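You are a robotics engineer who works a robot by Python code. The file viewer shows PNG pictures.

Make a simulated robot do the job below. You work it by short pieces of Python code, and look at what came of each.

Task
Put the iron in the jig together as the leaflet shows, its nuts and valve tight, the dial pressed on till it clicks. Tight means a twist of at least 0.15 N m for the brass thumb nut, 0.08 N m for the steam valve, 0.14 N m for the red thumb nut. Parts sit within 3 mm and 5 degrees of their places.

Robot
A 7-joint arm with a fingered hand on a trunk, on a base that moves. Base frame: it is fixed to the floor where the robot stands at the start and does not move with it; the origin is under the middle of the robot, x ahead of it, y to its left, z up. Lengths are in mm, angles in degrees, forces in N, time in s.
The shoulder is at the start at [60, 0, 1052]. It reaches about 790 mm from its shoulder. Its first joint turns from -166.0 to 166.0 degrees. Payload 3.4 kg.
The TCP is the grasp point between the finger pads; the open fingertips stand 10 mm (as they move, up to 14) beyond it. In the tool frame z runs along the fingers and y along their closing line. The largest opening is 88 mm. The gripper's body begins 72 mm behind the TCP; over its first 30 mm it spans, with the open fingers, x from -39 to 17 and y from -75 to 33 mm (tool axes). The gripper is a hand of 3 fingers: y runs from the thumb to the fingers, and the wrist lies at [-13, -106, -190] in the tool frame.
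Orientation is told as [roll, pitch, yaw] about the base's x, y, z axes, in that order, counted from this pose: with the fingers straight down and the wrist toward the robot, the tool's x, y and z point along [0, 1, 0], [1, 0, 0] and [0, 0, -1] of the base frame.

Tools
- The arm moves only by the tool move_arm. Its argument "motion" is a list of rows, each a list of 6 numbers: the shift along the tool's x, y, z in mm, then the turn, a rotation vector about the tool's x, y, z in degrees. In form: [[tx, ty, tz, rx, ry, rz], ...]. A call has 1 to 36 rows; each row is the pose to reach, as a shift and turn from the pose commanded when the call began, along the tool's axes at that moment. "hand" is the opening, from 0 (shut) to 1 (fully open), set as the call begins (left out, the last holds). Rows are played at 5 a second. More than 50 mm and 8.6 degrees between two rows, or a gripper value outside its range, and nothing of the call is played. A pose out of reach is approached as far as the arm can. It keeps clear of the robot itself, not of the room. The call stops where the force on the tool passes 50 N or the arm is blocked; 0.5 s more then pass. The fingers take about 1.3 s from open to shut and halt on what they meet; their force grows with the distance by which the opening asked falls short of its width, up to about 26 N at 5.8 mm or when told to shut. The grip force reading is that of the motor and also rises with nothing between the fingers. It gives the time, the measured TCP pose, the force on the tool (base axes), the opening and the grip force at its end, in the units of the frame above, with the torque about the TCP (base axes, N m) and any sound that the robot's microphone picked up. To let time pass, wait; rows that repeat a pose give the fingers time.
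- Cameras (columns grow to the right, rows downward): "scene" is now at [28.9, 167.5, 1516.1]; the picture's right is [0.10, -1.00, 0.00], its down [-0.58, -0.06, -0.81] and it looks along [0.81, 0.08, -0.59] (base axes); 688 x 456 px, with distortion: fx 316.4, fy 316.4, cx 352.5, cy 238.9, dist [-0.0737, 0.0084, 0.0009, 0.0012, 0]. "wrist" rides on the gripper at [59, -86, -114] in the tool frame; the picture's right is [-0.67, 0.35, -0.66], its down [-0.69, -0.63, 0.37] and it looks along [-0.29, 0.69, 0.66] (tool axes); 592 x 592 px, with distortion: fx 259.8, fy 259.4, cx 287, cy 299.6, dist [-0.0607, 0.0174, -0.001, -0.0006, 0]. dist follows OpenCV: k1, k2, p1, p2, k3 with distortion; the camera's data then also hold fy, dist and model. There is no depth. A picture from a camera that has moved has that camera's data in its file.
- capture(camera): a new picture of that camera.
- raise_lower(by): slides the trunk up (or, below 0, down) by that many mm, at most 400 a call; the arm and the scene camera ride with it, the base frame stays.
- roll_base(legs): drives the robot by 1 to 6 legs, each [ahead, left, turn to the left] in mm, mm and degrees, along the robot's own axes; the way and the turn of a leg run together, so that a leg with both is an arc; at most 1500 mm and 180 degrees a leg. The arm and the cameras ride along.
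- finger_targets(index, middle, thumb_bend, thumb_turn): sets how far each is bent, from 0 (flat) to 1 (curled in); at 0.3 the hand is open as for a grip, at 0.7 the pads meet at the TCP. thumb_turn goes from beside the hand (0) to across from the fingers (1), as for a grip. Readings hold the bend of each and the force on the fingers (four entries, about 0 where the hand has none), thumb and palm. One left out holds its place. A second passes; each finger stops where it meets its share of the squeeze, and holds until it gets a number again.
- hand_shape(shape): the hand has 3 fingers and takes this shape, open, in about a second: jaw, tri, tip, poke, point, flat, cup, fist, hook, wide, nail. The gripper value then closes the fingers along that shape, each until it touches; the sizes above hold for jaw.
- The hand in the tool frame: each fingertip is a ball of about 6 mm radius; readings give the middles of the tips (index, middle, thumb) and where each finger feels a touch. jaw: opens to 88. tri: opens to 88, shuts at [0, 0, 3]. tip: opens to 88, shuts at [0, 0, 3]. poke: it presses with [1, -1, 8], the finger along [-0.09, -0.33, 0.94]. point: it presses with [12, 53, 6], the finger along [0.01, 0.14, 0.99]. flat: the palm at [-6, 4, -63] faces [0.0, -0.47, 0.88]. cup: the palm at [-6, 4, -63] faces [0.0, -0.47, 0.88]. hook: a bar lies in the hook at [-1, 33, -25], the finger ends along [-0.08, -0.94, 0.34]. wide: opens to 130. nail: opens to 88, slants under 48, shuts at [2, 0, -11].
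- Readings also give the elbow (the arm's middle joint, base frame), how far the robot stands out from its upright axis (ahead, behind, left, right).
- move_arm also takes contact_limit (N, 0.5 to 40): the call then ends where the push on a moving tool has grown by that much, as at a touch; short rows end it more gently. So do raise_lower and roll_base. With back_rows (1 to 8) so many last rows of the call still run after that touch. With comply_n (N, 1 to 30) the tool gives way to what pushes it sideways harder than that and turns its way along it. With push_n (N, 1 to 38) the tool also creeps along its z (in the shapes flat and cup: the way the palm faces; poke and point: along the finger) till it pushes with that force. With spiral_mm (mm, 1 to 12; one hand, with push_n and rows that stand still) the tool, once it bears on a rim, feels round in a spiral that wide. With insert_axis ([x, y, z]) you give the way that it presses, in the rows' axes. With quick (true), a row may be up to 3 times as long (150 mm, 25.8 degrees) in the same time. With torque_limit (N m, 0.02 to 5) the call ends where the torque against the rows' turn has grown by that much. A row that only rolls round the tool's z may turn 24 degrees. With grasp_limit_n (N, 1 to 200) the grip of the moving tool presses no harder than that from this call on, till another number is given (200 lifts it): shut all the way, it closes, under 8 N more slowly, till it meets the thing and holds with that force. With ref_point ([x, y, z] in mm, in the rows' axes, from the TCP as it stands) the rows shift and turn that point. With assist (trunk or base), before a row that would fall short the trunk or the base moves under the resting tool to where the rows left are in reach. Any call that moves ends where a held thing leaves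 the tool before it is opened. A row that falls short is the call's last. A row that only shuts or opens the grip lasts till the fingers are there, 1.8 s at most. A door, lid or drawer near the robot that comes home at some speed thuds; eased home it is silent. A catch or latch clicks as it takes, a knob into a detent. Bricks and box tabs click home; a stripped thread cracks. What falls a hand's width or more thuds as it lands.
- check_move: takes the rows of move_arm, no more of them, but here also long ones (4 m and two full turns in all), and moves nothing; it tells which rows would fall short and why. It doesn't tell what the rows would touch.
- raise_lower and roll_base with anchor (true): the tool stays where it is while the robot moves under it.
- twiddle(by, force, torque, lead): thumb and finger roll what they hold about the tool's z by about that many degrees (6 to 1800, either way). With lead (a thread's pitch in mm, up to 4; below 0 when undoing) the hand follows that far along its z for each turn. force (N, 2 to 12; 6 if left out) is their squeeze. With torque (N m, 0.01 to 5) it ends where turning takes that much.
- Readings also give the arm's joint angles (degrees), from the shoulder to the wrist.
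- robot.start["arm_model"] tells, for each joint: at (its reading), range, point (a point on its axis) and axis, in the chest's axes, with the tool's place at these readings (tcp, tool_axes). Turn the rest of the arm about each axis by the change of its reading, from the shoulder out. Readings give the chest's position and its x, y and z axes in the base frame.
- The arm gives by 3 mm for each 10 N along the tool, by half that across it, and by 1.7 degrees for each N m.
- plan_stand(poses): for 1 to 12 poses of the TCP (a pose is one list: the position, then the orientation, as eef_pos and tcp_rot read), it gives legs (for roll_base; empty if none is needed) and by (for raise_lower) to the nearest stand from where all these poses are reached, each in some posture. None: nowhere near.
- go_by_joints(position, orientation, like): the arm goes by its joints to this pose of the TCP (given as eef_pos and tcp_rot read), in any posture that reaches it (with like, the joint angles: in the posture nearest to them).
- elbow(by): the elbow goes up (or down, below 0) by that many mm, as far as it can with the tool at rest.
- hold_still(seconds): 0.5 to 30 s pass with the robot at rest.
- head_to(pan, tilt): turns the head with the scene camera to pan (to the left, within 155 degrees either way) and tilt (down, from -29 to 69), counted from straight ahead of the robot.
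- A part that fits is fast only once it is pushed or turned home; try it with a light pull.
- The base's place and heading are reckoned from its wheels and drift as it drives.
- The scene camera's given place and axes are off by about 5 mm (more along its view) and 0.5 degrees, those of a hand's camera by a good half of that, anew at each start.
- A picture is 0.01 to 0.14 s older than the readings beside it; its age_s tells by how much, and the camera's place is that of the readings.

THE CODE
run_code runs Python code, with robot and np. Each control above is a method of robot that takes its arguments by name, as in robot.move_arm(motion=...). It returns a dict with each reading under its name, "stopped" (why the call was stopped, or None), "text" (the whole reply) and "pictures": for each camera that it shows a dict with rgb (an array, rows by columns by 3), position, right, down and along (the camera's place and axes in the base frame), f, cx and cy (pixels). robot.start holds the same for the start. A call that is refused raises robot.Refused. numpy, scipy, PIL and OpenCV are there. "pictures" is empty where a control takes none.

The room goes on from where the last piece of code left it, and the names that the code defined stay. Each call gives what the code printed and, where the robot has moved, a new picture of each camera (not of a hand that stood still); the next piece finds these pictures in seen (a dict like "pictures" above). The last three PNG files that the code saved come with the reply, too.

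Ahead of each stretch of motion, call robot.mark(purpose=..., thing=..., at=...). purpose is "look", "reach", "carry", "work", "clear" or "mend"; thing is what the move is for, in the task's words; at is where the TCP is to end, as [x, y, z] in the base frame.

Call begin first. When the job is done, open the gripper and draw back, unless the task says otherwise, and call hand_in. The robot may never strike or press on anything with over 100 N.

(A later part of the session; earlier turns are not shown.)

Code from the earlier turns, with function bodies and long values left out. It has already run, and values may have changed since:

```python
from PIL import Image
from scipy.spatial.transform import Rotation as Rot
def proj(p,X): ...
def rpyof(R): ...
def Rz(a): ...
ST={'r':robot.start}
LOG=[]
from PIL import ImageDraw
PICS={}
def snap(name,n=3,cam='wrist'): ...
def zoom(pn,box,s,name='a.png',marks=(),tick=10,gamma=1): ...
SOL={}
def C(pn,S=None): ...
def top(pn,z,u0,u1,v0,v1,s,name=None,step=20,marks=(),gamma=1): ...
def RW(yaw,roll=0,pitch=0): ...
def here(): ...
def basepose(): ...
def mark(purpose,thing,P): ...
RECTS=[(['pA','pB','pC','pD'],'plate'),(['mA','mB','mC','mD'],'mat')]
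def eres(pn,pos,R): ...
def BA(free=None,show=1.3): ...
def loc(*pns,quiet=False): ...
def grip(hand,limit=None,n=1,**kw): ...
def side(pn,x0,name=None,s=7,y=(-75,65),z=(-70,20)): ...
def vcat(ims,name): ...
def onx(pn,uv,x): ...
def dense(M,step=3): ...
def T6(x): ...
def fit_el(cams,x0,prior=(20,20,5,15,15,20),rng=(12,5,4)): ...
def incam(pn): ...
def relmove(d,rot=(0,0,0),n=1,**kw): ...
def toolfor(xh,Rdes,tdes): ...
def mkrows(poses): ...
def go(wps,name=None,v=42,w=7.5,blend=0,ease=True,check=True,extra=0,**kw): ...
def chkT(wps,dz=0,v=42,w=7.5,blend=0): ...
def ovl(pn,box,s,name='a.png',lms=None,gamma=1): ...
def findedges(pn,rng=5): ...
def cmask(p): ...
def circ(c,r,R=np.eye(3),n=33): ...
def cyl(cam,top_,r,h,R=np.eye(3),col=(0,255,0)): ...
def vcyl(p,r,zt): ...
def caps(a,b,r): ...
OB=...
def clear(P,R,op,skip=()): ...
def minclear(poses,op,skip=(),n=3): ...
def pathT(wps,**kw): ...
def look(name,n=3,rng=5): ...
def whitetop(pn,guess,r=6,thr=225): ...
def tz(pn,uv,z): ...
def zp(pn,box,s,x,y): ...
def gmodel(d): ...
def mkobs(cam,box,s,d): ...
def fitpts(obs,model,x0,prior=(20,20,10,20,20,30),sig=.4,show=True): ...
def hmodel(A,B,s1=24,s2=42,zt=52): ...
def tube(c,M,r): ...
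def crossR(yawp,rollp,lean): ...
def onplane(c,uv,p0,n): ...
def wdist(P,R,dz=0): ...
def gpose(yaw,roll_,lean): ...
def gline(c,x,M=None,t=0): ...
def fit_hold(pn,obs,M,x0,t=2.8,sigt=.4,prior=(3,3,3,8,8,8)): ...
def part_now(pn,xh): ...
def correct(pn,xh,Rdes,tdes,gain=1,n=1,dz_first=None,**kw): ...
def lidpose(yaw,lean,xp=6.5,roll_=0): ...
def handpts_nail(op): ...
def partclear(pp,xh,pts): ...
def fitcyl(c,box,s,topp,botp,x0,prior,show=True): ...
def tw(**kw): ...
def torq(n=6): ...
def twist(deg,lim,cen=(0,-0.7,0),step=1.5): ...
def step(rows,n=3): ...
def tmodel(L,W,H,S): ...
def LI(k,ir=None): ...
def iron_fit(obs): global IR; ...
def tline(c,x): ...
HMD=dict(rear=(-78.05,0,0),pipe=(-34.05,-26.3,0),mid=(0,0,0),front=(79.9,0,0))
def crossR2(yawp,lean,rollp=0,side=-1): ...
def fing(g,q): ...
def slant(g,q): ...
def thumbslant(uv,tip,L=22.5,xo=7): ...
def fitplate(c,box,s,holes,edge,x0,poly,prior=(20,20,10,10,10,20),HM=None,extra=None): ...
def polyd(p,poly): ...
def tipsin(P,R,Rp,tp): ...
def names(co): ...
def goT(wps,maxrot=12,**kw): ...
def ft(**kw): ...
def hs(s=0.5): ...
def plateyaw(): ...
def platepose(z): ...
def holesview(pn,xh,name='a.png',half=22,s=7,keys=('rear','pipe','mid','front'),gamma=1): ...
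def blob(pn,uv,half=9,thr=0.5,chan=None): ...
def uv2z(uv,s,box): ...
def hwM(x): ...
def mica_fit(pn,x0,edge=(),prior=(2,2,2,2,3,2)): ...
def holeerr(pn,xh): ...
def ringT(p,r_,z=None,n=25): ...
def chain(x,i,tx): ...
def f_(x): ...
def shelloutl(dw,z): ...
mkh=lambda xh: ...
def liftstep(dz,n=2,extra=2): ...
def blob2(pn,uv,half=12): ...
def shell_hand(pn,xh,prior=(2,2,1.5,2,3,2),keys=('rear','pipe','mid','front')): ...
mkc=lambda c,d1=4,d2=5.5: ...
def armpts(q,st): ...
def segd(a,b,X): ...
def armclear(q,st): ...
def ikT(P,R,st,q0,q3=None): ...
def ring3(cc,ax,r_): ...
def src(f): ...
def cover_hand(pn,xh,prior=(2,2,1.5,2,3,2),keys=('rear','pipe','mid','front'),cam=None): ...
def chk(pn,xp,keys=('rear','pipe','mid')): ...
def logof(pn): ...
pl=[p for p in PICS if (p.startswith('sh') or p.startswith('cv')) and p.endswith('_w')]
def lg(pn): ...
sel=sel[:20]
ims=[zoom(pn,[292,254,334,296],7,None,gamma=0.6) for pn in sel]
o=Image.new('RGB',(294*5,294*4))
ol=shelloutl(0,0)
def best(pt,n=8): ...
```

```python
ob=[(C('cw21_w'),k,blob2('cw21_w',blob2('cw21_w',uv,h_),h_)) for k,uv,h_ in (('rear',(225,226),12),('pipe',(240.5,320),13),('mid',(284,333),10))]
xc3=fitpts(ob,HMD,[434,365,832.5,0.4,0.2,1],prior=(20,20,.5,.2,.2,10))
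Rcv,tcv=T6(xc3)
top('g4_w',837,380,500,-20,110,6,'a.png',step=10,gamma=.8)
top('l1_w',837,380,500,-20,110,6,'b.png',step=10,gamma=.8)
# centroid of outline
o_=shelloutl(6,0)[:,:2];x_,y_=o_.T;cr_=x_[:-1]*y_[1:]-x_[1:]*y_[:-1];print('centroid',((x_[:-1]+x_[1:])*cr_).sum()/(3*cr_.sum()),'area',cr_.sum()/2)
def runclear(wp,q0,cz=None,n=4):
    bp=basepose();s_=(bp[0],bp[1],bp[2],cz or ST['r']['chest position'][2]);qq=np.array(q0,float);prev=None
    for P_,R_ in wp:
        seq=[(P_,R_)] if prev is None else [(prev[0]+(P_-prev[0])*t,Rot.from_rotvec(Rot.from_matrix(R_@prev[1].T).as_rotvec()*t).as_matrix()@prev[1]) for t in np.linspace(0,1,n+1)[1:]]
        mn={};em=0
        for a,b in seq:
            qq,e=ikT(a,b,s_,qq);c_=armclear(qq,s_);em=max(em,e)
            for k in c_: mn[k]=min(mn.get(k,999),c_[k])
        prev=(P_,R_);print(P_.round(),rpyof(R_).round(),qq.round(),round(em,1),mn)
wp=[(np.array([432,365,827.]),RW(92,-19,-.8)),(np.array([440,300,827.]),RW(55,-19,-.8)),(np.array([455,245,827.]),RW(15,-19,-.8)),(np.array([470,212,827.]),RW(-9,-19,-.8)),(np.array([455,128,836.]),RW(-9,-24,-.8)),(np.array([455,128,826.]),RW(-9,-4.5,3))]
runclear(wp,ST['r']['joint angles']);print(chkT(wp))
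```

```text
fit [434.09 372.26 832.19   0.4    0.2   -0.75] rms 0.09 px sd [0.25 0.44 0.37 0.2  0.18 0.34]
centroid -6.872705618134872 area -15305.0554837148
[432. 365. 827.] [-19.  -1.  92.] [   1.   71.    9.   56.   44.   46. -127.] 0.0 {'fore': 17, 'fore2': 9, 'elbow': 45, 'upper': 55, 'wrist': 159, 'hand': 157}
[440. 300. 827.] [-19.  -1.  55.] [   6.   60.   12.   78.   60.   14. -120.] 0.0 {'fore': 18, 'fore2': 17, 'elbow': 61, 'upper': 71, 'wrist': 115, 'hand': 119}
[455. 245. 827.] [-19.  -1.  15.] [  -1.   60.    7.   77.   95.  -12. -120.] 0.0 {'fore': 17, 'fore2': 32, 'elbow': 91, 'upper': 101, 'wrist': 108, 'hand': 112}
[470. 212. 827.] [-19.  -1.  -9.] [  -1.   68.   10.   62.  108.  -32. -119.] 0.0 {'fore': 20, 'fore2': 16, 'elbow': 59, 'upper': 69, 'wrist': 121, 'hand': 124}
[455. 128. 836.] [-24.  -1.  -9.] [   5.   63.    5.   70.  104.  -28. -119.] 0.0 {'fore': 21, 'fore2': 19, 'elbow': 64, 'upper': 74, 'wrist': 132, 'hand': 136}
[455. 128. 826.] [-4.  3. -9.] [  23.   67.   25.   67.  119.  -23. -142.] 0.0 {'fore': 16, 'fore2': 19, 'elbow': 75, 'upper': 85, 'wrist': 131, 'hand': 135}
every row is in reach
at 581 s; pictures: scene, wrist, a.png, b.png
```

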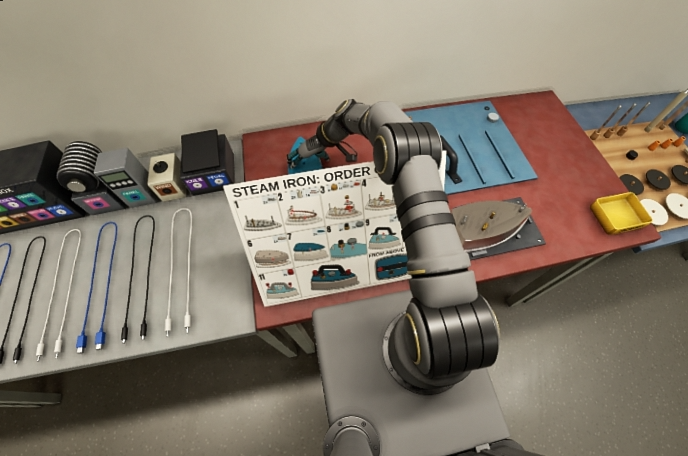

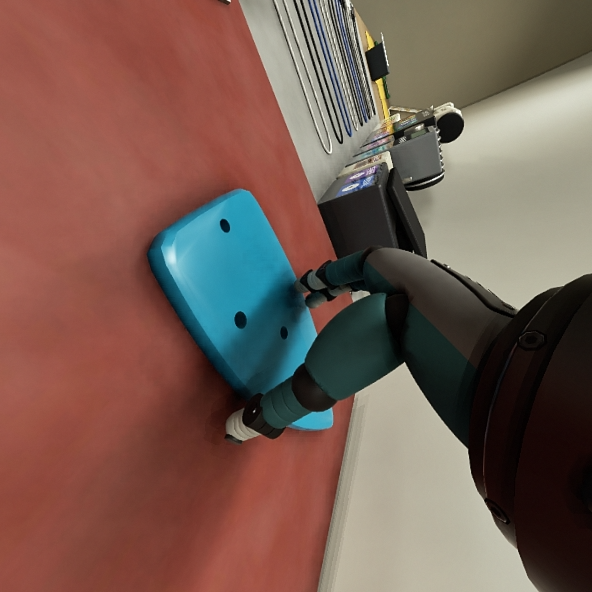

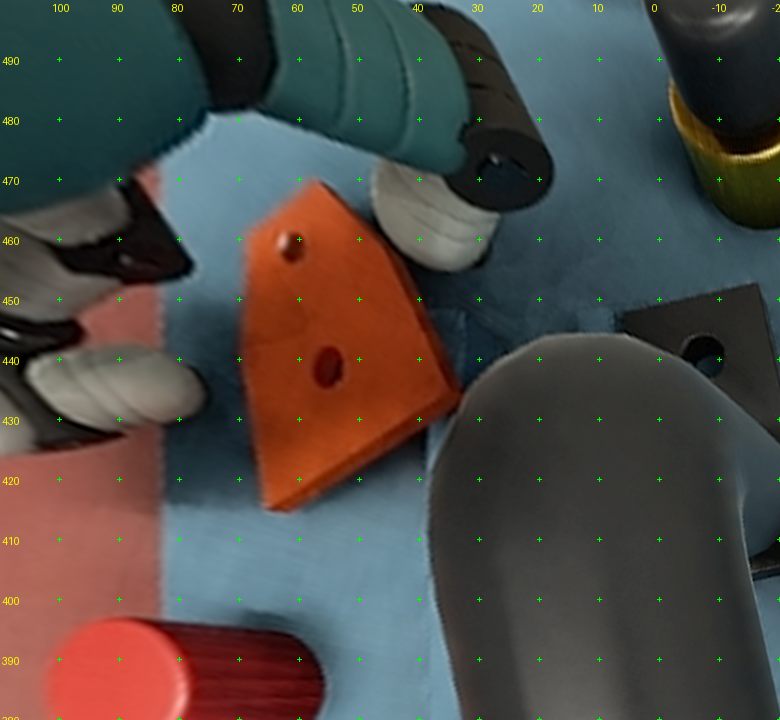

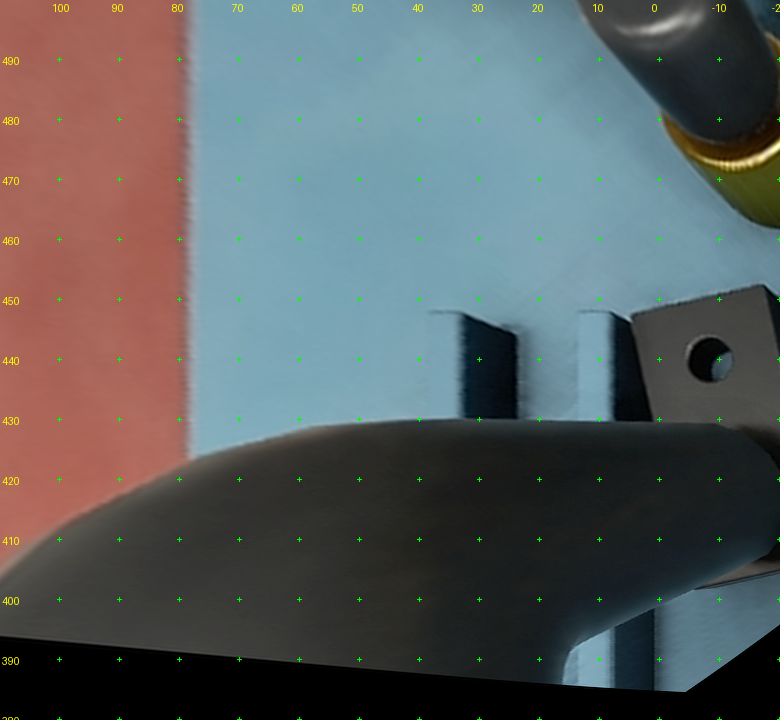

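```python
def swiv(P_,R_,s_,q0):
    out=[]
    for q3 in (-30,-15,0,15,30):
        qq,e=ikT(P_,R_,s_,np.array(q0,float),q3=q3);c_=armclear(qq,s_);out.append((q3,min(c_.values()),round(e)))
    return out
q0_=np.array(ST['r']['joint angles'])
print('nut variant')
wp=[(np.array([430,372,827.]),RW(90,-19,-.8)),(np.array([405,300,827.]),RW(55,-19,-.8)),(np.array([392,250,827.]),RW(20,-19,-.8)),(np.array([390,220,827.]),RW(1,-19,-.8)),(np.array([390,168,845.]),RW(1,-25,-.8)),(np.array([390,168,834.]),RW(1,-9.5,3))]
runclear(wp,q0_);bp=basepose();s_=(bp[0],bp[1],bp[2],1113)
for P_,R_ in wp[1:]: print(swiv(P_,R_,s_,[5,50,5,90,90,-15,-120]))
print('rail variant')
for P_,R_ in [(np.array([455,245,827.]),RW(15,-19,-.8)),(np.array([470,212,827.]),RW(-9,-19,-.8)),(np.array([455,128,826.]),RW(-9,-4.5,3))]: print(swiv(P_,R_,s_,[5,60,5,70,100,-25,-120]))
print('rail variant from stands further right')
for bv in (120,20,-73):
  for P_,R_ in [(np.array([460,215,827.]),RW(-5,0,0)),(np.array([450,130,826.]),RW(-5,-4.5,3))]:
    s2=(-193,bv,0,1113);print(bv,swiv(P_,R_,s2,[-10,60,5,70,100,-25,-120]))
print([ (h['time'],h['joint angles'][2],h['joint angles'][5]) for h in LOG[236:]][::3])
```

```text
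nut variant
[430. 372. 827.] [-19.  -1.  90.] [   0.   70.    9.   58.   45.   43. -127.] 0.0 {'fore': 19, 'fore2': 12, 'elbow': 51, 'upper': 61, 'wrist': 154, 'hand': 158}
[405. 300. 827.] [-19.  -1.  55.] [  17.   58.   26.   90.   63.    5. -133.] 0.0 {'fore': 3, 'fore2': 23, 'elbow': 72, 'upper': 82, 'wrist': 84, 'hand': 88}
[392. 250. 827.] [-19.  -1.  20.] [  29.   61.   43.   98.   55.  -31. -109.] 0.0 {'fore': -17, 'fore2': 32, 'elbow': 106, 'upper': 116, 'wrist': 59, 'hand': 63}
[390. 220. 827.] [-19.  -1.   1.] [  27.   63.   43.   96.   63.  -43. -100.] 0.0 {'fore': -16, 'fore2': 28, 'elbow': 100, 'upper': 110, 'wrist': 60, 'hand': 64}
[390. 168. 845.] [-25.  -1.   1.] [  31.   59.   41.   97.   62.  -43. -104.] 0.0 {'fore': -11, 'fore2': 32, 'elbow': 105, 'upper': 115, 'wrist': 60, 'hand': 64}
[390. 168. 834.] [-9.  3.  1.] [  38.   61.   44.   93.   78.  -30. -118.] 0.0 {'fore': -6, 'fore2': 43, 'elbow': 119, 'upper': 129, 'wrist': 61, 'hand': 65}
[(-30, -1, 0), (-15, 5, 0), (0, 7, 0), (15, 6, 0), (30, 2, 0)]
[(-30, -15, 0), (-15, -10, 0), (0, -7, 0), (15, -7, 0), (30, -10, 0)]
[(-30, -12, 0), (-15, -6, 0), (0, -3, 0), (15, -3, 0), (30, -6, 0)]
[(-30, -5, 0), (-15, 0, 0), (0, 1, 0), (15, 1, 0), (30, -3, 0)]
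[(-30, 8, 0), (-15, 11, 1), (0, 11, 0), (15, 9, 0), (30, 4, 0)]
rail variant
[(-30, 14, 1), (-15, 15, 0), (0, 18, 0), (15, 18, 0), (30, 12, 0)]
[(-30, 6, 0), (-15, 13, 0), (0, 17, 0), (15, 15, 0), (30, 6, 0)]
[(-30, 26, 2), (-15, 26, 1), (0, 26, 0), (15, 22, 0), (30, 13, 0)]
rail variant from stands further right
120 [(-30, 23, 1), (-15, 24, 0), (0, 27, 0), (15, 28, 0), (30, 22, 0)]
120 [(-30, 32, 1), (-15, 32, 0), (0, 33, 0), (15, 32, 0), (30, 26, 0)]
20 [(-30, 6, 1), (-15, 7, 0), (0, 13, 0), (15, 14, 0), (30, 8, 0)]
20 [(-30, 22, 1), (-15, 23, 0), (0, 27, 0), (15, 29, 0), (30, 33, 0)]
-73 [(-30, -33, 1), (-15, -34, 0), (0, -35, 0), (15, -36, 0), (30, -35, 0)]
-73 [(-30, 4, 1), (-15, 4, 0), (0, 14, 0), (15, 24, 0), (30, 35, 0)]
[(537.5, -4.2, 23.0), (545.0, 2.1, 54.0), (549.9, 6.3, 47.2), (554.9, 6.5, 47.2), (560.6, 6.5, 47.0), (565.8, 6.8, 46.7), (569.3, 6.8, 46.9), (574.6, 7.8, 45.3), (577.8, 7.6, 45.9)]
at 581 s; pictures: none, as the robot has not moved
```

```python
xt=np.array([-1.4,-0.2,-4.8,179.6,-19.1,-179.4])
Pg,Rg=toolfor(xt,Rcv,tcv);print(Pg,rpyof(Rg))
Pi,Ri=incam('cw21_w');P,R=here();print(Pi-P)
Pg=Pg-(Pi-P);Rg=RW(rpyof(Rg)[2],-19,-0.8)
mark('mend','blue cover',Pg)
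r=goT([(np.r_[Pg[:2],843.],Rg),(Pg+[0,0,0.7],Rg)],v=8,w=2,blend=4,hand=0.84,contact_limit=3)
x20=chk('cw22',xt)
zoom('cw22_w',[90,160,370,470],4,'a.png',mkh(x20),gamma=.8)
```

```text
[434.32 372.51 827.19] [-18.9   -0.6   89.82]
[ 0.35  0.52 -0.18]
t 582.6 pos [736.4, 685.1, 828.4] rot [-18.9, -0.9, 102.0] F [0.2, -0.4, 0.6] T [0.02, -0.02, 0.03] open 105.1 gf 0.0 stop None
    {"joints allow a turn about the tool's z of": [30.0, -20.0]}
  T: [433.2 372.8 828.4] yaw 90.0 roll -18.9 pitch -0.9 q [0, 71, 9, 55, 44, 44, -125] chest z 1113.4
fit [  -1.01   -0.91   -3.7   179.8   -19.21 -179.41] rms 0.01 px sd [0.18 0.36 0.39 0.81 0.39 0.4 ]
    [[212.1, 223.2], [233.2, 336.2], [285.4, 344.6]]
tips in cover [[-5.7, 60.1, -3.7], [7.5, 61.7, 1.7], [-1.2, -58.9, 1.4]]
at 583 s; pictures: scene, wrist, a.png
```

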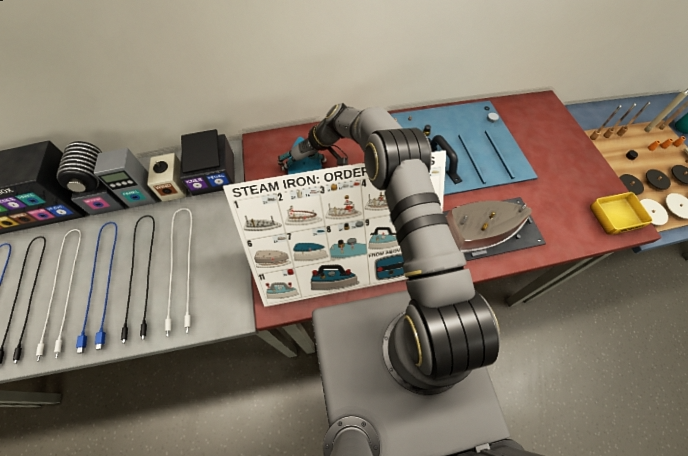

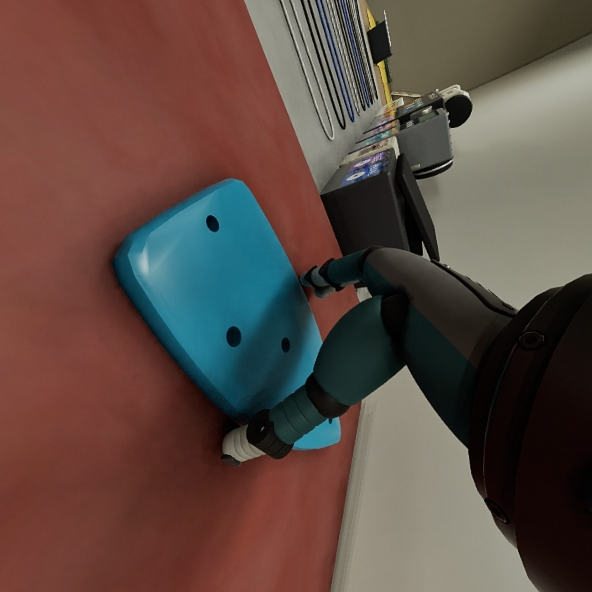

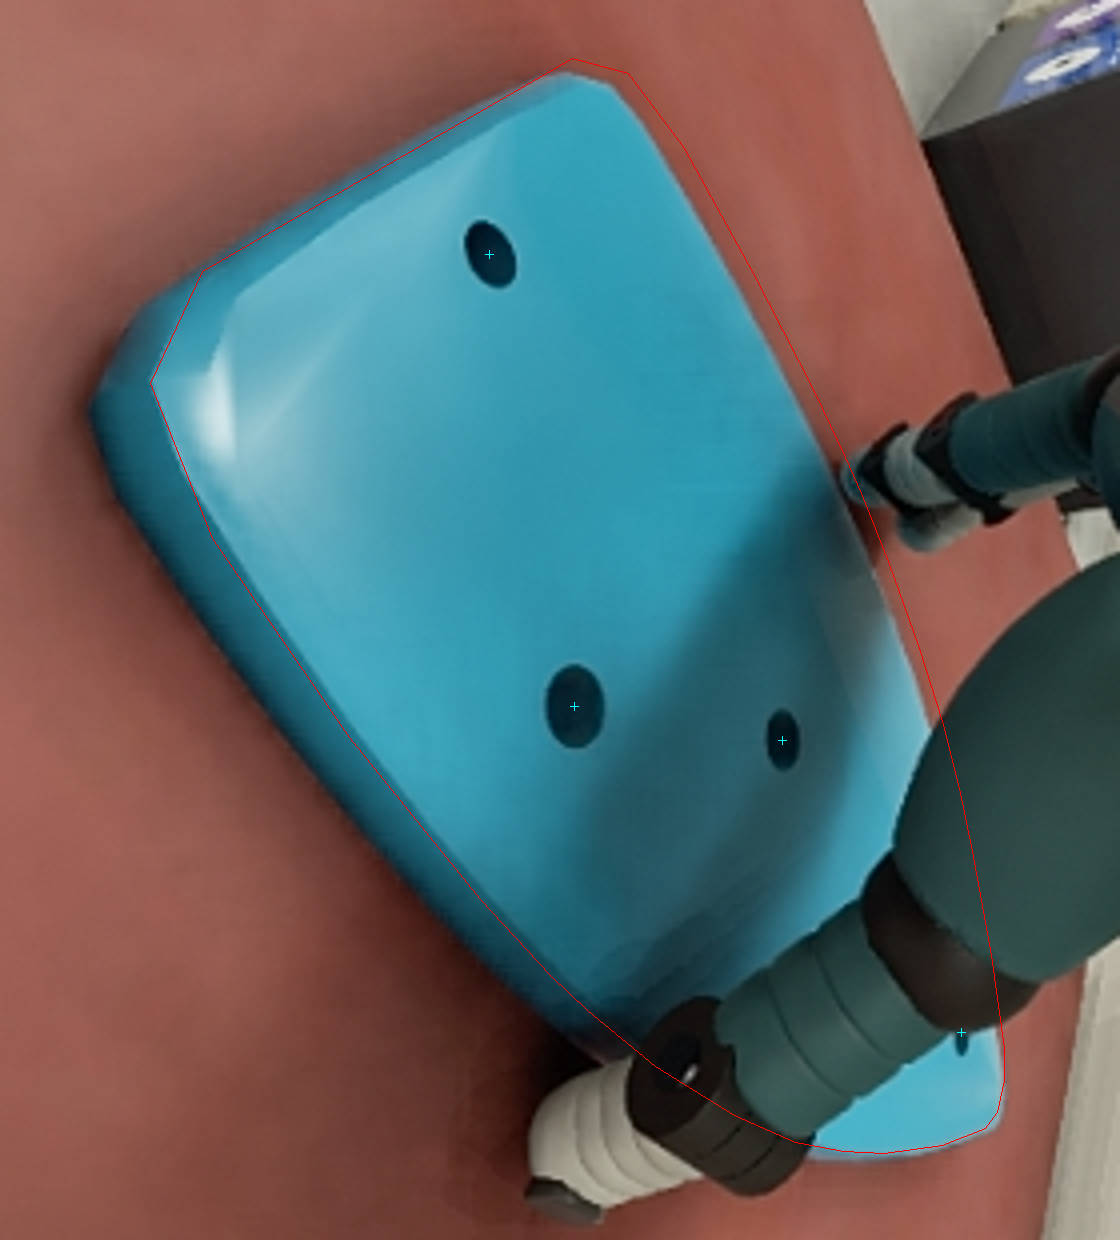

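```python
print(ST['r']['fingertips'])
r=relmove([0,-0.5,-1.0],n=1,extra=1,hand=0.88)
snap('cw23',2);print(r['fingertips'],r['bend'])
r=grip(0.735,9,n=3);print(r.get('touch'),r['bend'])
x21=chk('cw24',x20)
a=zoom('cw23_w',[200,230,370,470],4,None,gamma=.7);b=zoom('cw24_w',[200,230,370,470],4,None,gamma=.7)
o=Image.new('RGB',(a.width*2,a.height));o.paste(a,(0,0));o.paste(b,(a.width,0));o.save('a.png')
```

```text
[[5.0, 59.2, -1.9], [-9.2, 60.7, -2.6], [0.2, -59.8, -5.6]]
t 583.5 pos [736.9, 685.3, 828.1] rot [-18.9, -0.9, 102.0] F [-0.3, -0.3, -0.2] T [0.03, 0.0, 0.02] open 114.7 gf 0.1 stop None
    {"joints allow a turn about the tool's z of": [30.0, -20.0]}
  T: [433.7 372.9 828.1] yaw 90.0 roll -18.9 pitch -0.9 q [0, 71, 9, 55, 44, 44, -125] chest z 1113.4
[[4.7, 62.3, -5.7], [-8.4, 62.5, -4.8], [0.4, -63.1, -6.8]] [0.2, 0.21, 0.0, 1.0]
t 585.6 pos [736.8, 685.3, 828.2] rot [-18.9, -0.9, 102.0] F [-0.1, 0.4, 0.0] T [-0.02, 0.01, 0.02] open 97.8 gf 9.5 stop None
    {'mean force': [0.07, 0.08, 0.2], 'touch': [[5.8, 47.1, -6.1], None, [1.5, -48.4, -5.4]], "joints allow a turn about the tool's z of": [30.0, -20.0]}
  tips [[4.8, 53.7, 0.6], [-8.7, 52.7, 1.3], [-0.4, -53.2, -0.4]] ff [0.8, 0.1, 0.0, 0.1, 1.2, 0.1]
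[[5.8, 47.1, -6.1], None, [1.5, -48.4, -5.4]] [0.29, 0.28, 0.2, 0.97]
fit [  -1.27   -0.6    -4.55  179.52  -19.19 -179.15] rms 0.01 px sd [0.18 0.36 0.38 0.8  0.39 0.4 ]
    [[214.2, 221.9], [235.1, 335.1], [286.8, 344.2]]
tips in cover [[-4.8, 54.3, -6.7], [8.2, 53.4, -2.9], [1.3, -52.6, -4.4]]
at 586 s; pictures: scene, wrist, a.png
```

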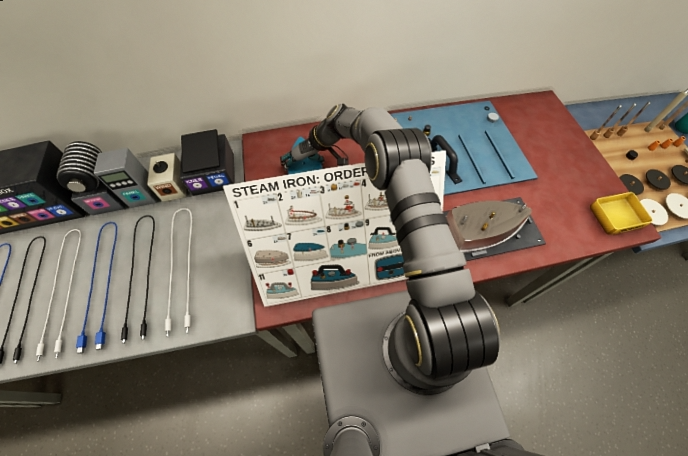

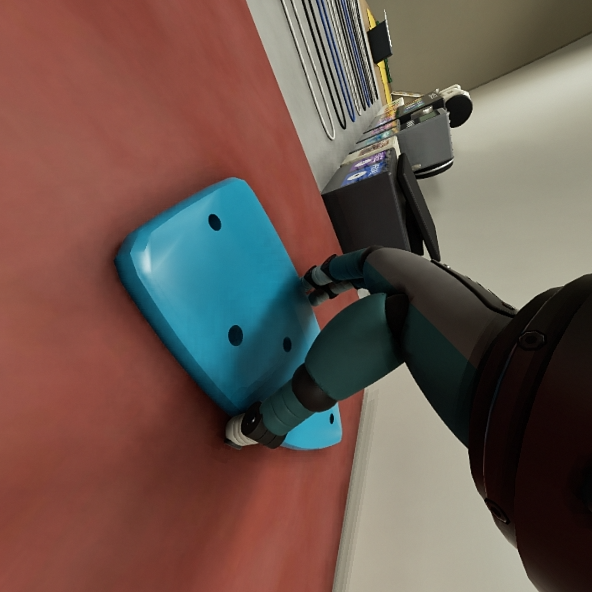

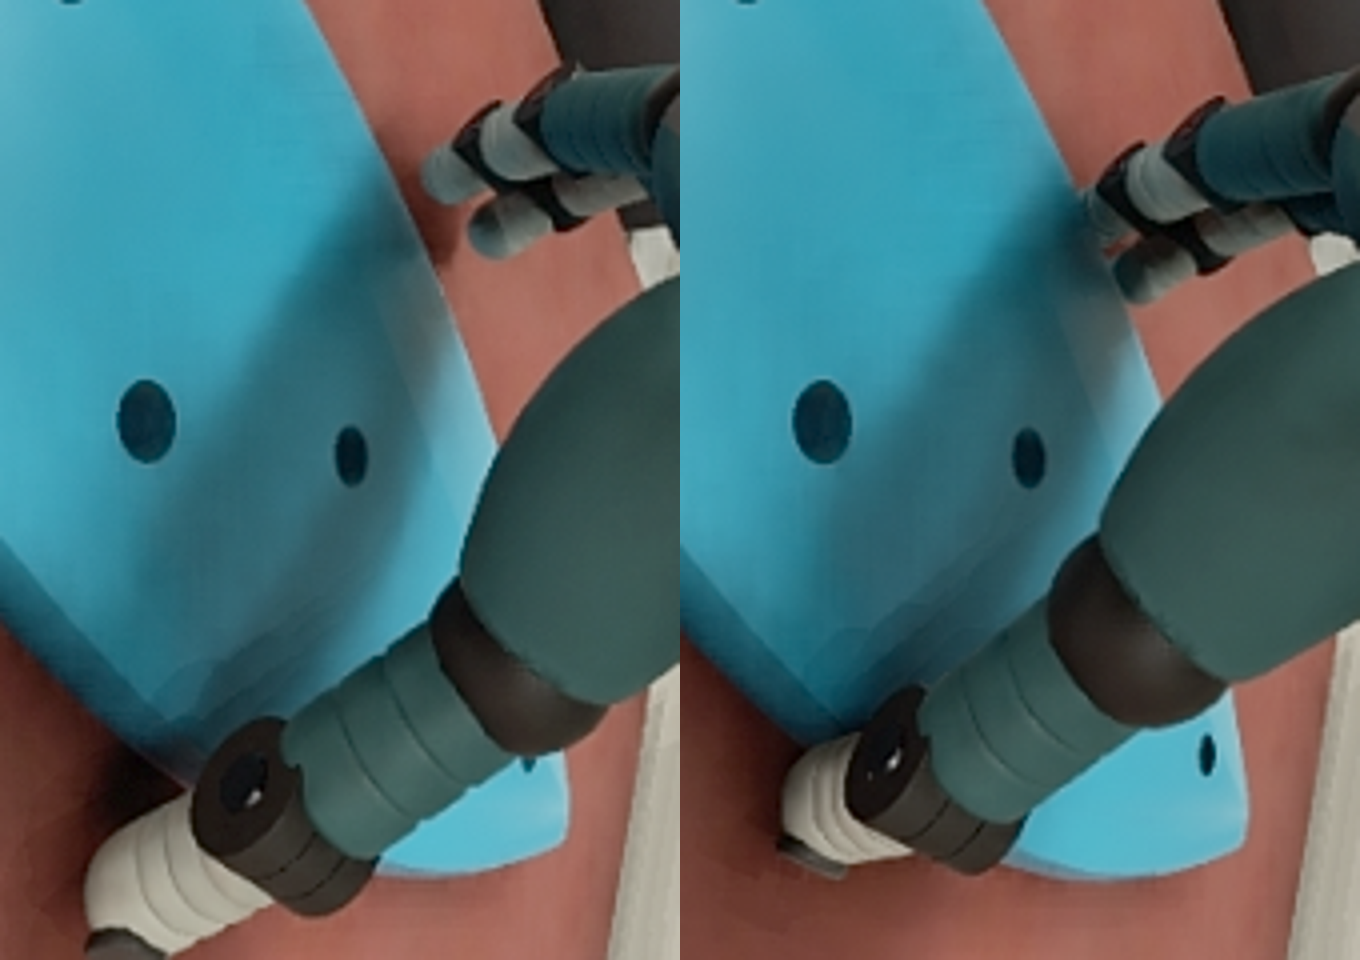

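```python
mark('carry','blue cover',np.array([455.,128.,835.]))
r=relmove([3,-40,0.3],n=4)
print(r['fingertips'],r['finger forces'],r.get('touch'))
x22=chk('cw25',x21)
zoom('cw25_w',[200,230,370,470],4,'a.png',gamma=.7)
print(armclear(np.array(r['joint angles']),s_))
```

```text
t 587.0 pos [748.8, 645.8, 828.7] rot [-18.9, -0.9, 102.0] F [0.0, 1.0, 0.0] T [0.05, -0.01, -0.04] open 94.2 gf 1.7 stop None
    {'touch': [[6.4, 48.0, -4.2], None, [0.8, -48.2, -4.7]], "joints allow a turn about the tool's z of": [40.0, -20.0]}
  T: [437.2 331.8 828.7] yaw 90.0 roll -18.9 pitch -0.9 q [4, 72, 9, 54, 44, 47, -127] chest z 1113.4
[[4.8, 53.7, 0.6], [-8.8, 52.0, 1.6], [0.1, -51.8, -0.3]] [1.5, 0.0, 0.0, 0.0, 1.2, 0.1] [[6.4, 48.0, -4.2], None, [0.8, -48.2, -4.7]]
fit [  -0.85   -0.4    -3.93  179.57  -19.2  -179.19] rms 0.01 px sd [0.18 0.36 0.39 0.8  0.39 0.4 ]
    [[213.0, 221.9], [233.9, 334.7], [285.7, 343.7]]
tips in cover [[-4.6, 54.1, -6.0], [8.6, 52.5, -2.5], [1.0, -51.4, -3.9]]
{'fore': 17, 'fore2': 8, 'elbow': 43, 'upper': 53, 'wrist': 162, 'hand': 146}
at 587 s; pictures: scene, wrist, a.png
```

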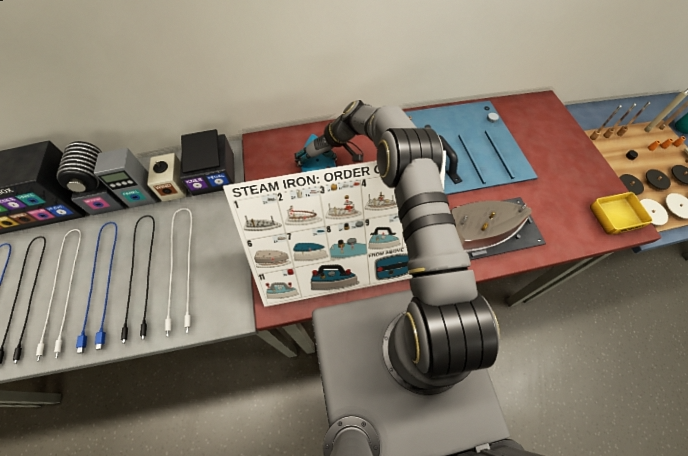

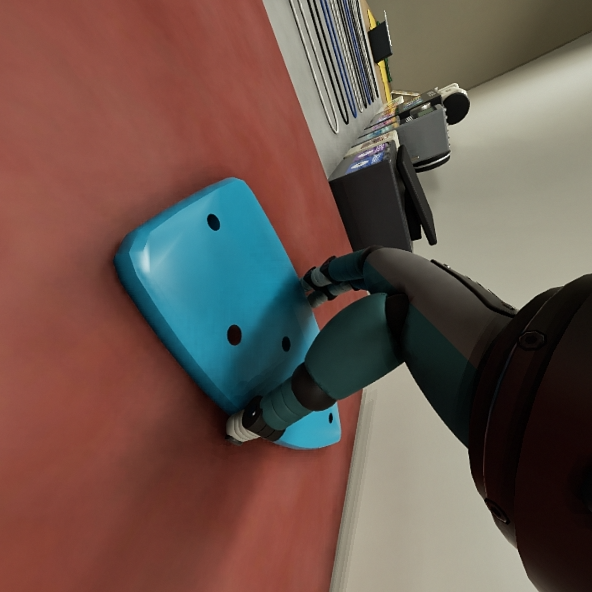

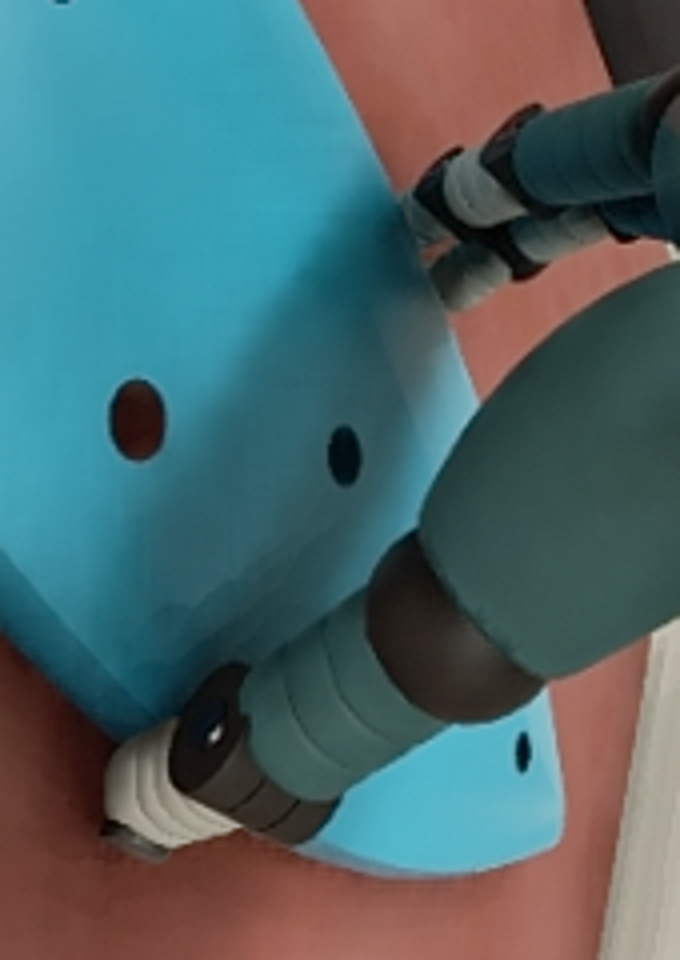

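```python
wp=[(np.array([438,320,829.3]),RW(84,-19,-.8)),(np.array([446,272,829.3]),RW(42,-19,-.8))]
r=goT(wp,maxrot=60,v=16,w=6,blend=8,hand=0.708,grasp_limit_n=7)
print(r['fingertips'],r['finger forces'],r.get('touch'))
print(armclear(np.array(r['joint angles']),s_))
x23=chk('cw26',x22)
part_now('cw26_w',x23)
zoom('cw26_w',[200,230,370,470],4,'a.png',gamma=.7)
```

```text
t 589.6 pos [769.1, 588.6, 829.3] rot [-18.9, -1.0, 53.9] F [-0.8, 0.4, 1.2] T [-0.02, 0.04, 0.04] open 85.6 gf 6.0 stop None
    {'touch': [[6.7, 47.6, -5.5], [-8.2, 47.0, 2.2], [1.3, -46.8, -5.4]], "joints allow a turn about the tool's z of": [120.0, -50.0]}
  T: [445.2 271.6 829.3] yaw 41.9 roll -18.9 pitch -1.0 q [6, 60, 11, 79, 64, 6, -114] chest z 1114.8
[[4.8, 53.7, 0.6], [-9.7, 51.0, 1.7], [0.4, -51.0, 0.9]] [5.3, 2.0, 0.1, 0.0, 8.3, 0.1] [[6.7, 47.6, -5.5], [-8.2, 47.0, 2.2], [1.3, -46.8, -5.4]]
{'fore': 17, 'fore2': 33, 'elbow': 94, 'upper': 104, 'wrist': 112, 'hand': 116}
fit [  -0.01    0.58   -4.03  179.67  -19.08 -180.29] rms 0.02 px sd [0.18 0.37 0.38 0.81 0.39 0.4 ]
    [[210.9, 220.8], [233.7, 333.6], [285.5, 341.5]]
tips in cover [[-2.8, 53.2, -5.6], [11.3, 50.4, -1.9], [1.0, -51.5, -5.2]]
  part at [444.92 273.36 833.01] rpy [  0.56   0.2  -47.82]
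at 590 s; pictures: scene, wrist, a.png
```

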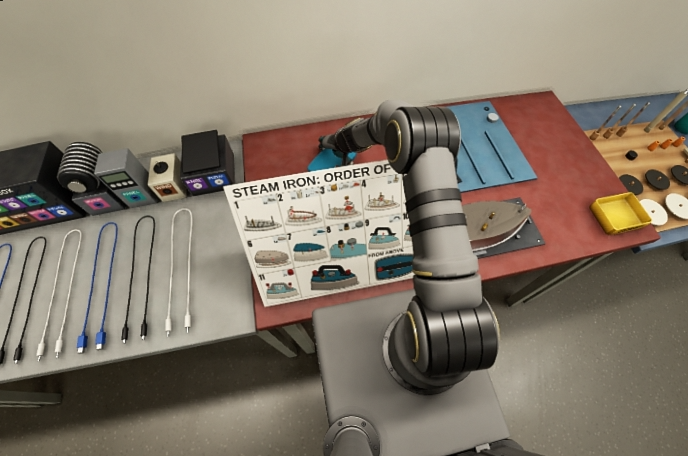

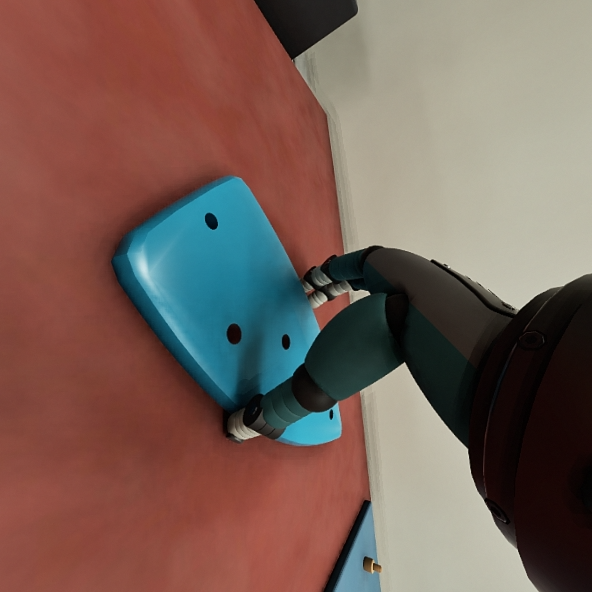

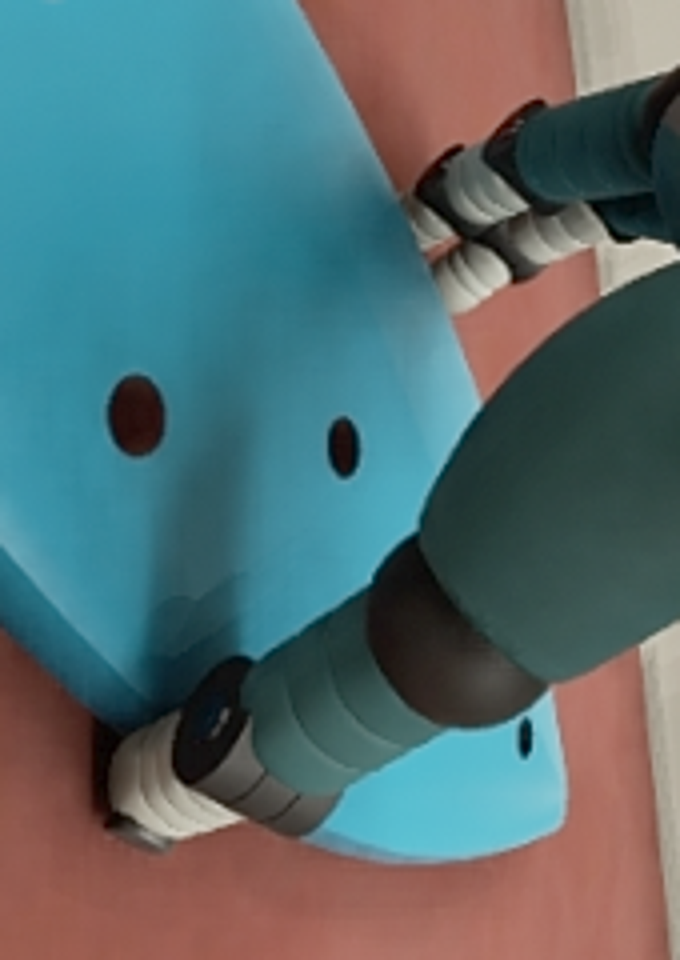

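```python
Pp,Rp=toolfor(x23,Rz(-100),np.array([470.5,213,832.8]));print(Pp,rpyof(Rp))
Pi,Ri=incam('cw26_w');P,R=here();off=Pi-P;print(off)
yw=rpyof(Rp)[2]
wp=[(np.array([458,243,829.3]),RW(14,-19,-.8)),(np.r_[Pp[:2]-off[:2],829.3],RW(yw,-19,-.8))]
runclear(wp,r['joint angles'])
r=goT(wp,maxrot=60,v=16,w=6,blend=8)
print(r['fingertips'],r['finger forces'],r.get('touch'))
print(armclear(np.array(r['joint angles']),s_))
look('cw27')
x24=chk('cw27',x23)
part_now('cw27_w',x24)
zoom('cw27_w',[200,230,370,470],4,'a.png',gamma=.7)
```

```text
[469.73 211.81 828.99] [-19.07  -0.43 -10.28]
[ 0.24  0.44 -0.12]
[458. 243. 829.] [-19.  -1.  14.] [   6.   62.   16.   76.   90.  -18. -121.] 0.0 {'fore': 20, 'fore2': 30, 'elbow': 86, 'upper': 96, 'wrist': 117, 'hand': 121}
[469. 211. 829.] [-19.  -1. -10.] [   3.   69.   18.   62.  101.  -37. -117.] 0.0 {'fore': 20, 'fore2': 15, 'elbow': 56, 'upper': 66, 'wrist': 122, 'hand': 126}
t 592.5 pos [802.8, 554.2, 843.8] rot [-18.7, -1.6, 16.8] F [-0.1, -0.3, -1.2] T [-0.02, 0.0, -0.01] open 94.8 gf 3.2 stop stopped in row 9: the arm was blocked (forearm on something outside); the commanded pose is now the measured one
    {'touch': [[6.3, 49.0, -5.6], [-8.9, 46.8, 2.5], [1.6, -45.6, -5.2]], "joints allow a turn about the tool's z of": [60.0, -60.0], 'the forearm leant on something, up to 45 N': '', 'hardest press of base, trunk or arm so far': '42 N', 'stops so far': 1, 'stopped in row 9': 'the arm was blocked (forearm on something outside); the commanded pose is now the measured one'}
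  T: [471.  231.  843.8] yaw 4.8 roll -18.7 pitch -1.6 q [-35, 76, -52, 69, 68, 20, -39] chest z 1114.5
[[5.1, 54.0, 0.3], [-9.1, 52.2, 2.7], [1.2, -50.7, 0.6]] [3.4, 1.4, 0.0, 0.1, 4.8, 0.0] [[6.3, 49.0, -5.6], [-8.9, 46.8, 2.5], [1.6, -45.6, -5.2]]
{'fore': -7, 'fore2': -7, 'elbow': 63, 'upper': 73, 'wrist': 129, 'hand': 133}
  cam says [471.88 230.98 844.55] [-18.65  -1.52   4.77] ['mAB', 'mCD']
fit [   4.18    1.34   -5.92  180.93  -14.56 -183.71] rms 0.04 px sd [0.16 0.37 0.39 0.88 0.43 0.4 ]
    [[192.1, 219.5], [225.3, 331.2], [283.3, 335.0]]
tips in cover [[4.0, 52.5, -6.3], [18.2, 49.8, -5.0], [1.3, -52.2, -5.6]]
  part at [472.61 236.92 848.86] rpy [  1.26  -4.14 -81.74]
at 592 s; hardest press of base, trunk or arm so far: 42 N; pictures: scene, wrist, a.png
```

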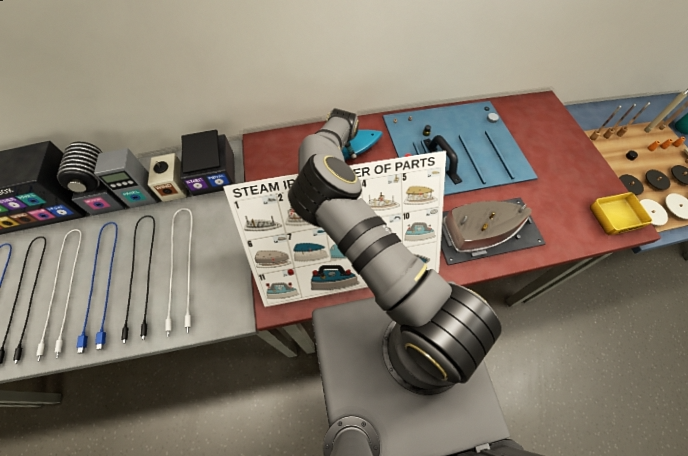

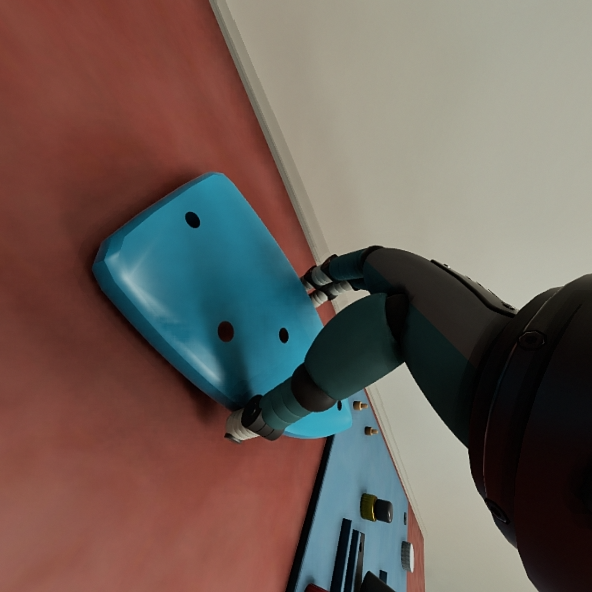

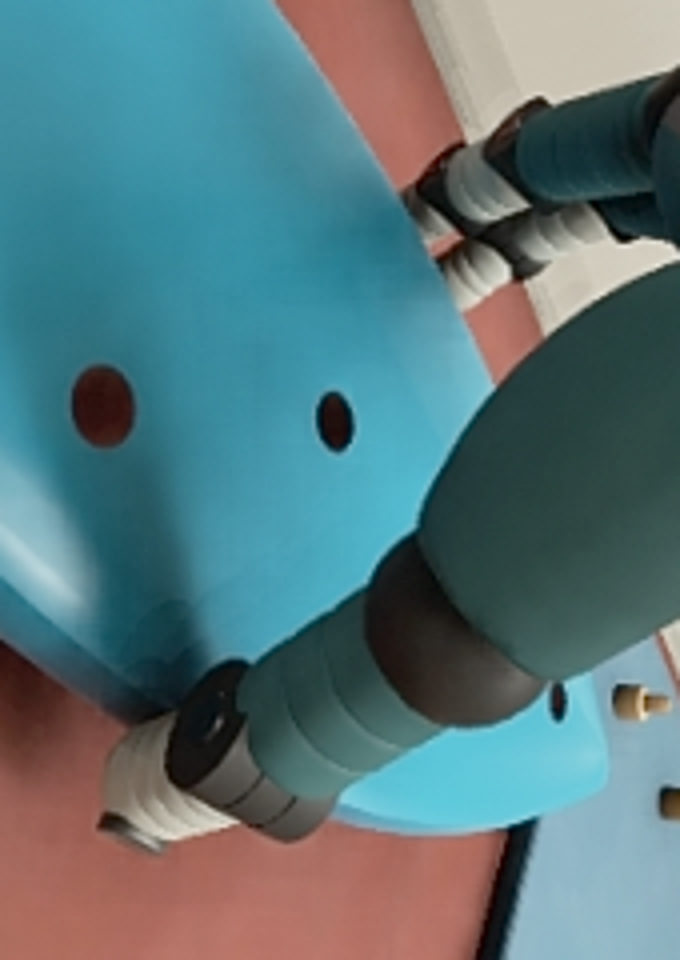

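```python
print(ST['r']['text'])
q_=np.array(ST['r']['joint angles']);s_=(bp[0],bp[1],bp[2],1114.5)
Pq,Rq,_=armpts(q_,s_);qq=q_.copy()
for q3 in range(-52,31,4):
    qq,e=ikT(Pq,Rq,s_,qq,q3=q3);c_=armclear(qq,s_);print(q3,qq.round(),round(e,1),'elbow',armpts(qq,s_)[2][3].round(),c_['fore'],c_['fore2'])
snap('cw27',2,'scene')
a=np.abs(PICS['cw27_s']['rgb'].astype(int)-PICS['cw2_s']['rgb'].astype(int)).sum(2)
Image.fromarray(np.clip(a*2,0,255).astype('u1')).resize((1376,912)).save('a.png')
```

```text
time: 592.5
eef_pos: [802.8, 554.2, 843.8]
tcp_rot: [-18.7, -1.6, 16.8]
contact_force: [-0.1, -0.3, -1.2]
ft_torque: [-0.02, 0.0, -0.01]
opening: 94.8
grasp_force: 3.2
shape: wide
bend: [0.28, 0.29, 0.38, 0.97]
finger forces: [3.4, 1.4, 0.0, 0.1, 4.8, 0.0]
fingertips: [[5.1, 54.0, 0.3], [-9.1, 52.2, 2.7], [1.2, -50.7, 0.6]]
touch: [[6.3, 49.0, -5.6], [-8.9, 46.8, 2.5], [1.6, -45.6, -5.2]]
joint angles: [-34.9, 75.8, -51.5, 69.2, 67.7, 19.6, -39.0]
elbow: [399.8, 585.7, 1159.8]
joints allow a turn about the tool's z of: [60.0, -60.0]
the forearm leant on something, up to 45 N
trunk travel left (down, up): [-588.0, 2.0]
robot x, y, heading: [146.3, 409.6, 11.5]
stands out: [739.0, 277.0, 269.0, 276.0]
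chest position: [145.6, 405.4, 1114.5]
chest axes: [[0.9791, 0.2033, -0.0003], [-0.2033, 0.9791, -0.0008], [0.0001, 0.0009, 1.0]]
head pan, tilt: [-11.9, 62.1]
hardest press of base, trunk or arm so far: 42 N
stops so far: 1
stopped in row 9: the arm was blocked (forearm on something outside); the commanded pose is now the measured one
-52 [-35.  76. -52.  69.  68.  20. -39.] 0.0 elbow [  87.  349. 1157.] -6 -6
-48 [-33.  74. -48.  69.  62.  18. -36.] 0.0 elbow [  89.  342. 1164.] 0 0
-44 [-31.  72. -44.  69.  54.  16. -32.] 0.0 elbow [  91.  335. 1171.] 4 6
-40 [-29.  70. -40.  69.  45.  14. -27.] 0.0 elbow [  93.  328. 1178.] 9 11
-36 [-27.  69. -36.  69.  35.  13. -20.] 0.0 elbow [  94.  320. 1183.] 13 16
-32 [-25.  67. -32.  69.  23.  12. -11.] 0.0 elbow [  96.  313. 1188.] 16 20
-28 [-23.  66. -28.  69.  10.  11.  -1.] 0.0 elbow [  97.  305. 1192.] 19 23
-24 [-20.  65. -24.  69.  -4.  11.   9.] 0.0 elbow [  99.  297. 1196.] 21 26
-20 [-18.  64. -20.  69. -17.  11.  19.] 0.0 elbow [ 100.  288. 1199.] 24 29
-16 [-16.  64. -16.  69. -28.  12.  28.] 0.0 elbow [ 101.  280. 1201.] 25 31
-12 [-13.  63. -12.  69. -39.  13.  35.] 0.0 elbow [ 102.  272. 1203.] 27 33
-8 [-11.  63.  -8.  69. -47.  14.  41.] 0.0 elbow [ 103.  264. 1204.] 28 34
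-4 [ -8.  62.  -4.  69. -55.  16.  46.] 0.0 elbow [ 104.  255. 1205.] 29 34
0 [ -6.  62.  -0.  69. -61.  18.  49.] 0.0 elbow [ 105.  247. 1205.] 29 35
4 [ -3.  62.   4.  69. -67.  19.  52.] 0.0 elbow [ 106.  239. 1205.] 29 35
8 [ -1.  63.   8.  69. -72.  21.  54.] 0.0 elbow [ 106.  231. 1204.] 29 34
12 [  2.  63.  12.  69. -76.  23.  55.] 0.0 elbow [ 107.  222. 1203.] 29 33
16 [  4.  64.  16.  69. -80.  25.  56.] 0.0 elbow [ 107.  214. 1201.] 28 32
20 [  7.  64.  20.  69. -84.  27.  57.] 0.0 elbow [ 108.  206. 1199.] 27 30
24 [  9.  65.  24.  69. -87.  29.  57.] 0.0 elbow [ 108.  198. 1196.] 26 28
28 [ 11.  66.  28.  69. -91.  31.  57.] 0.0 elbow [ 108.  189. 1192.] 24 25
at 592 s; hardest press of base, trunk or arm so far: 42 N; pictures: a.png
```

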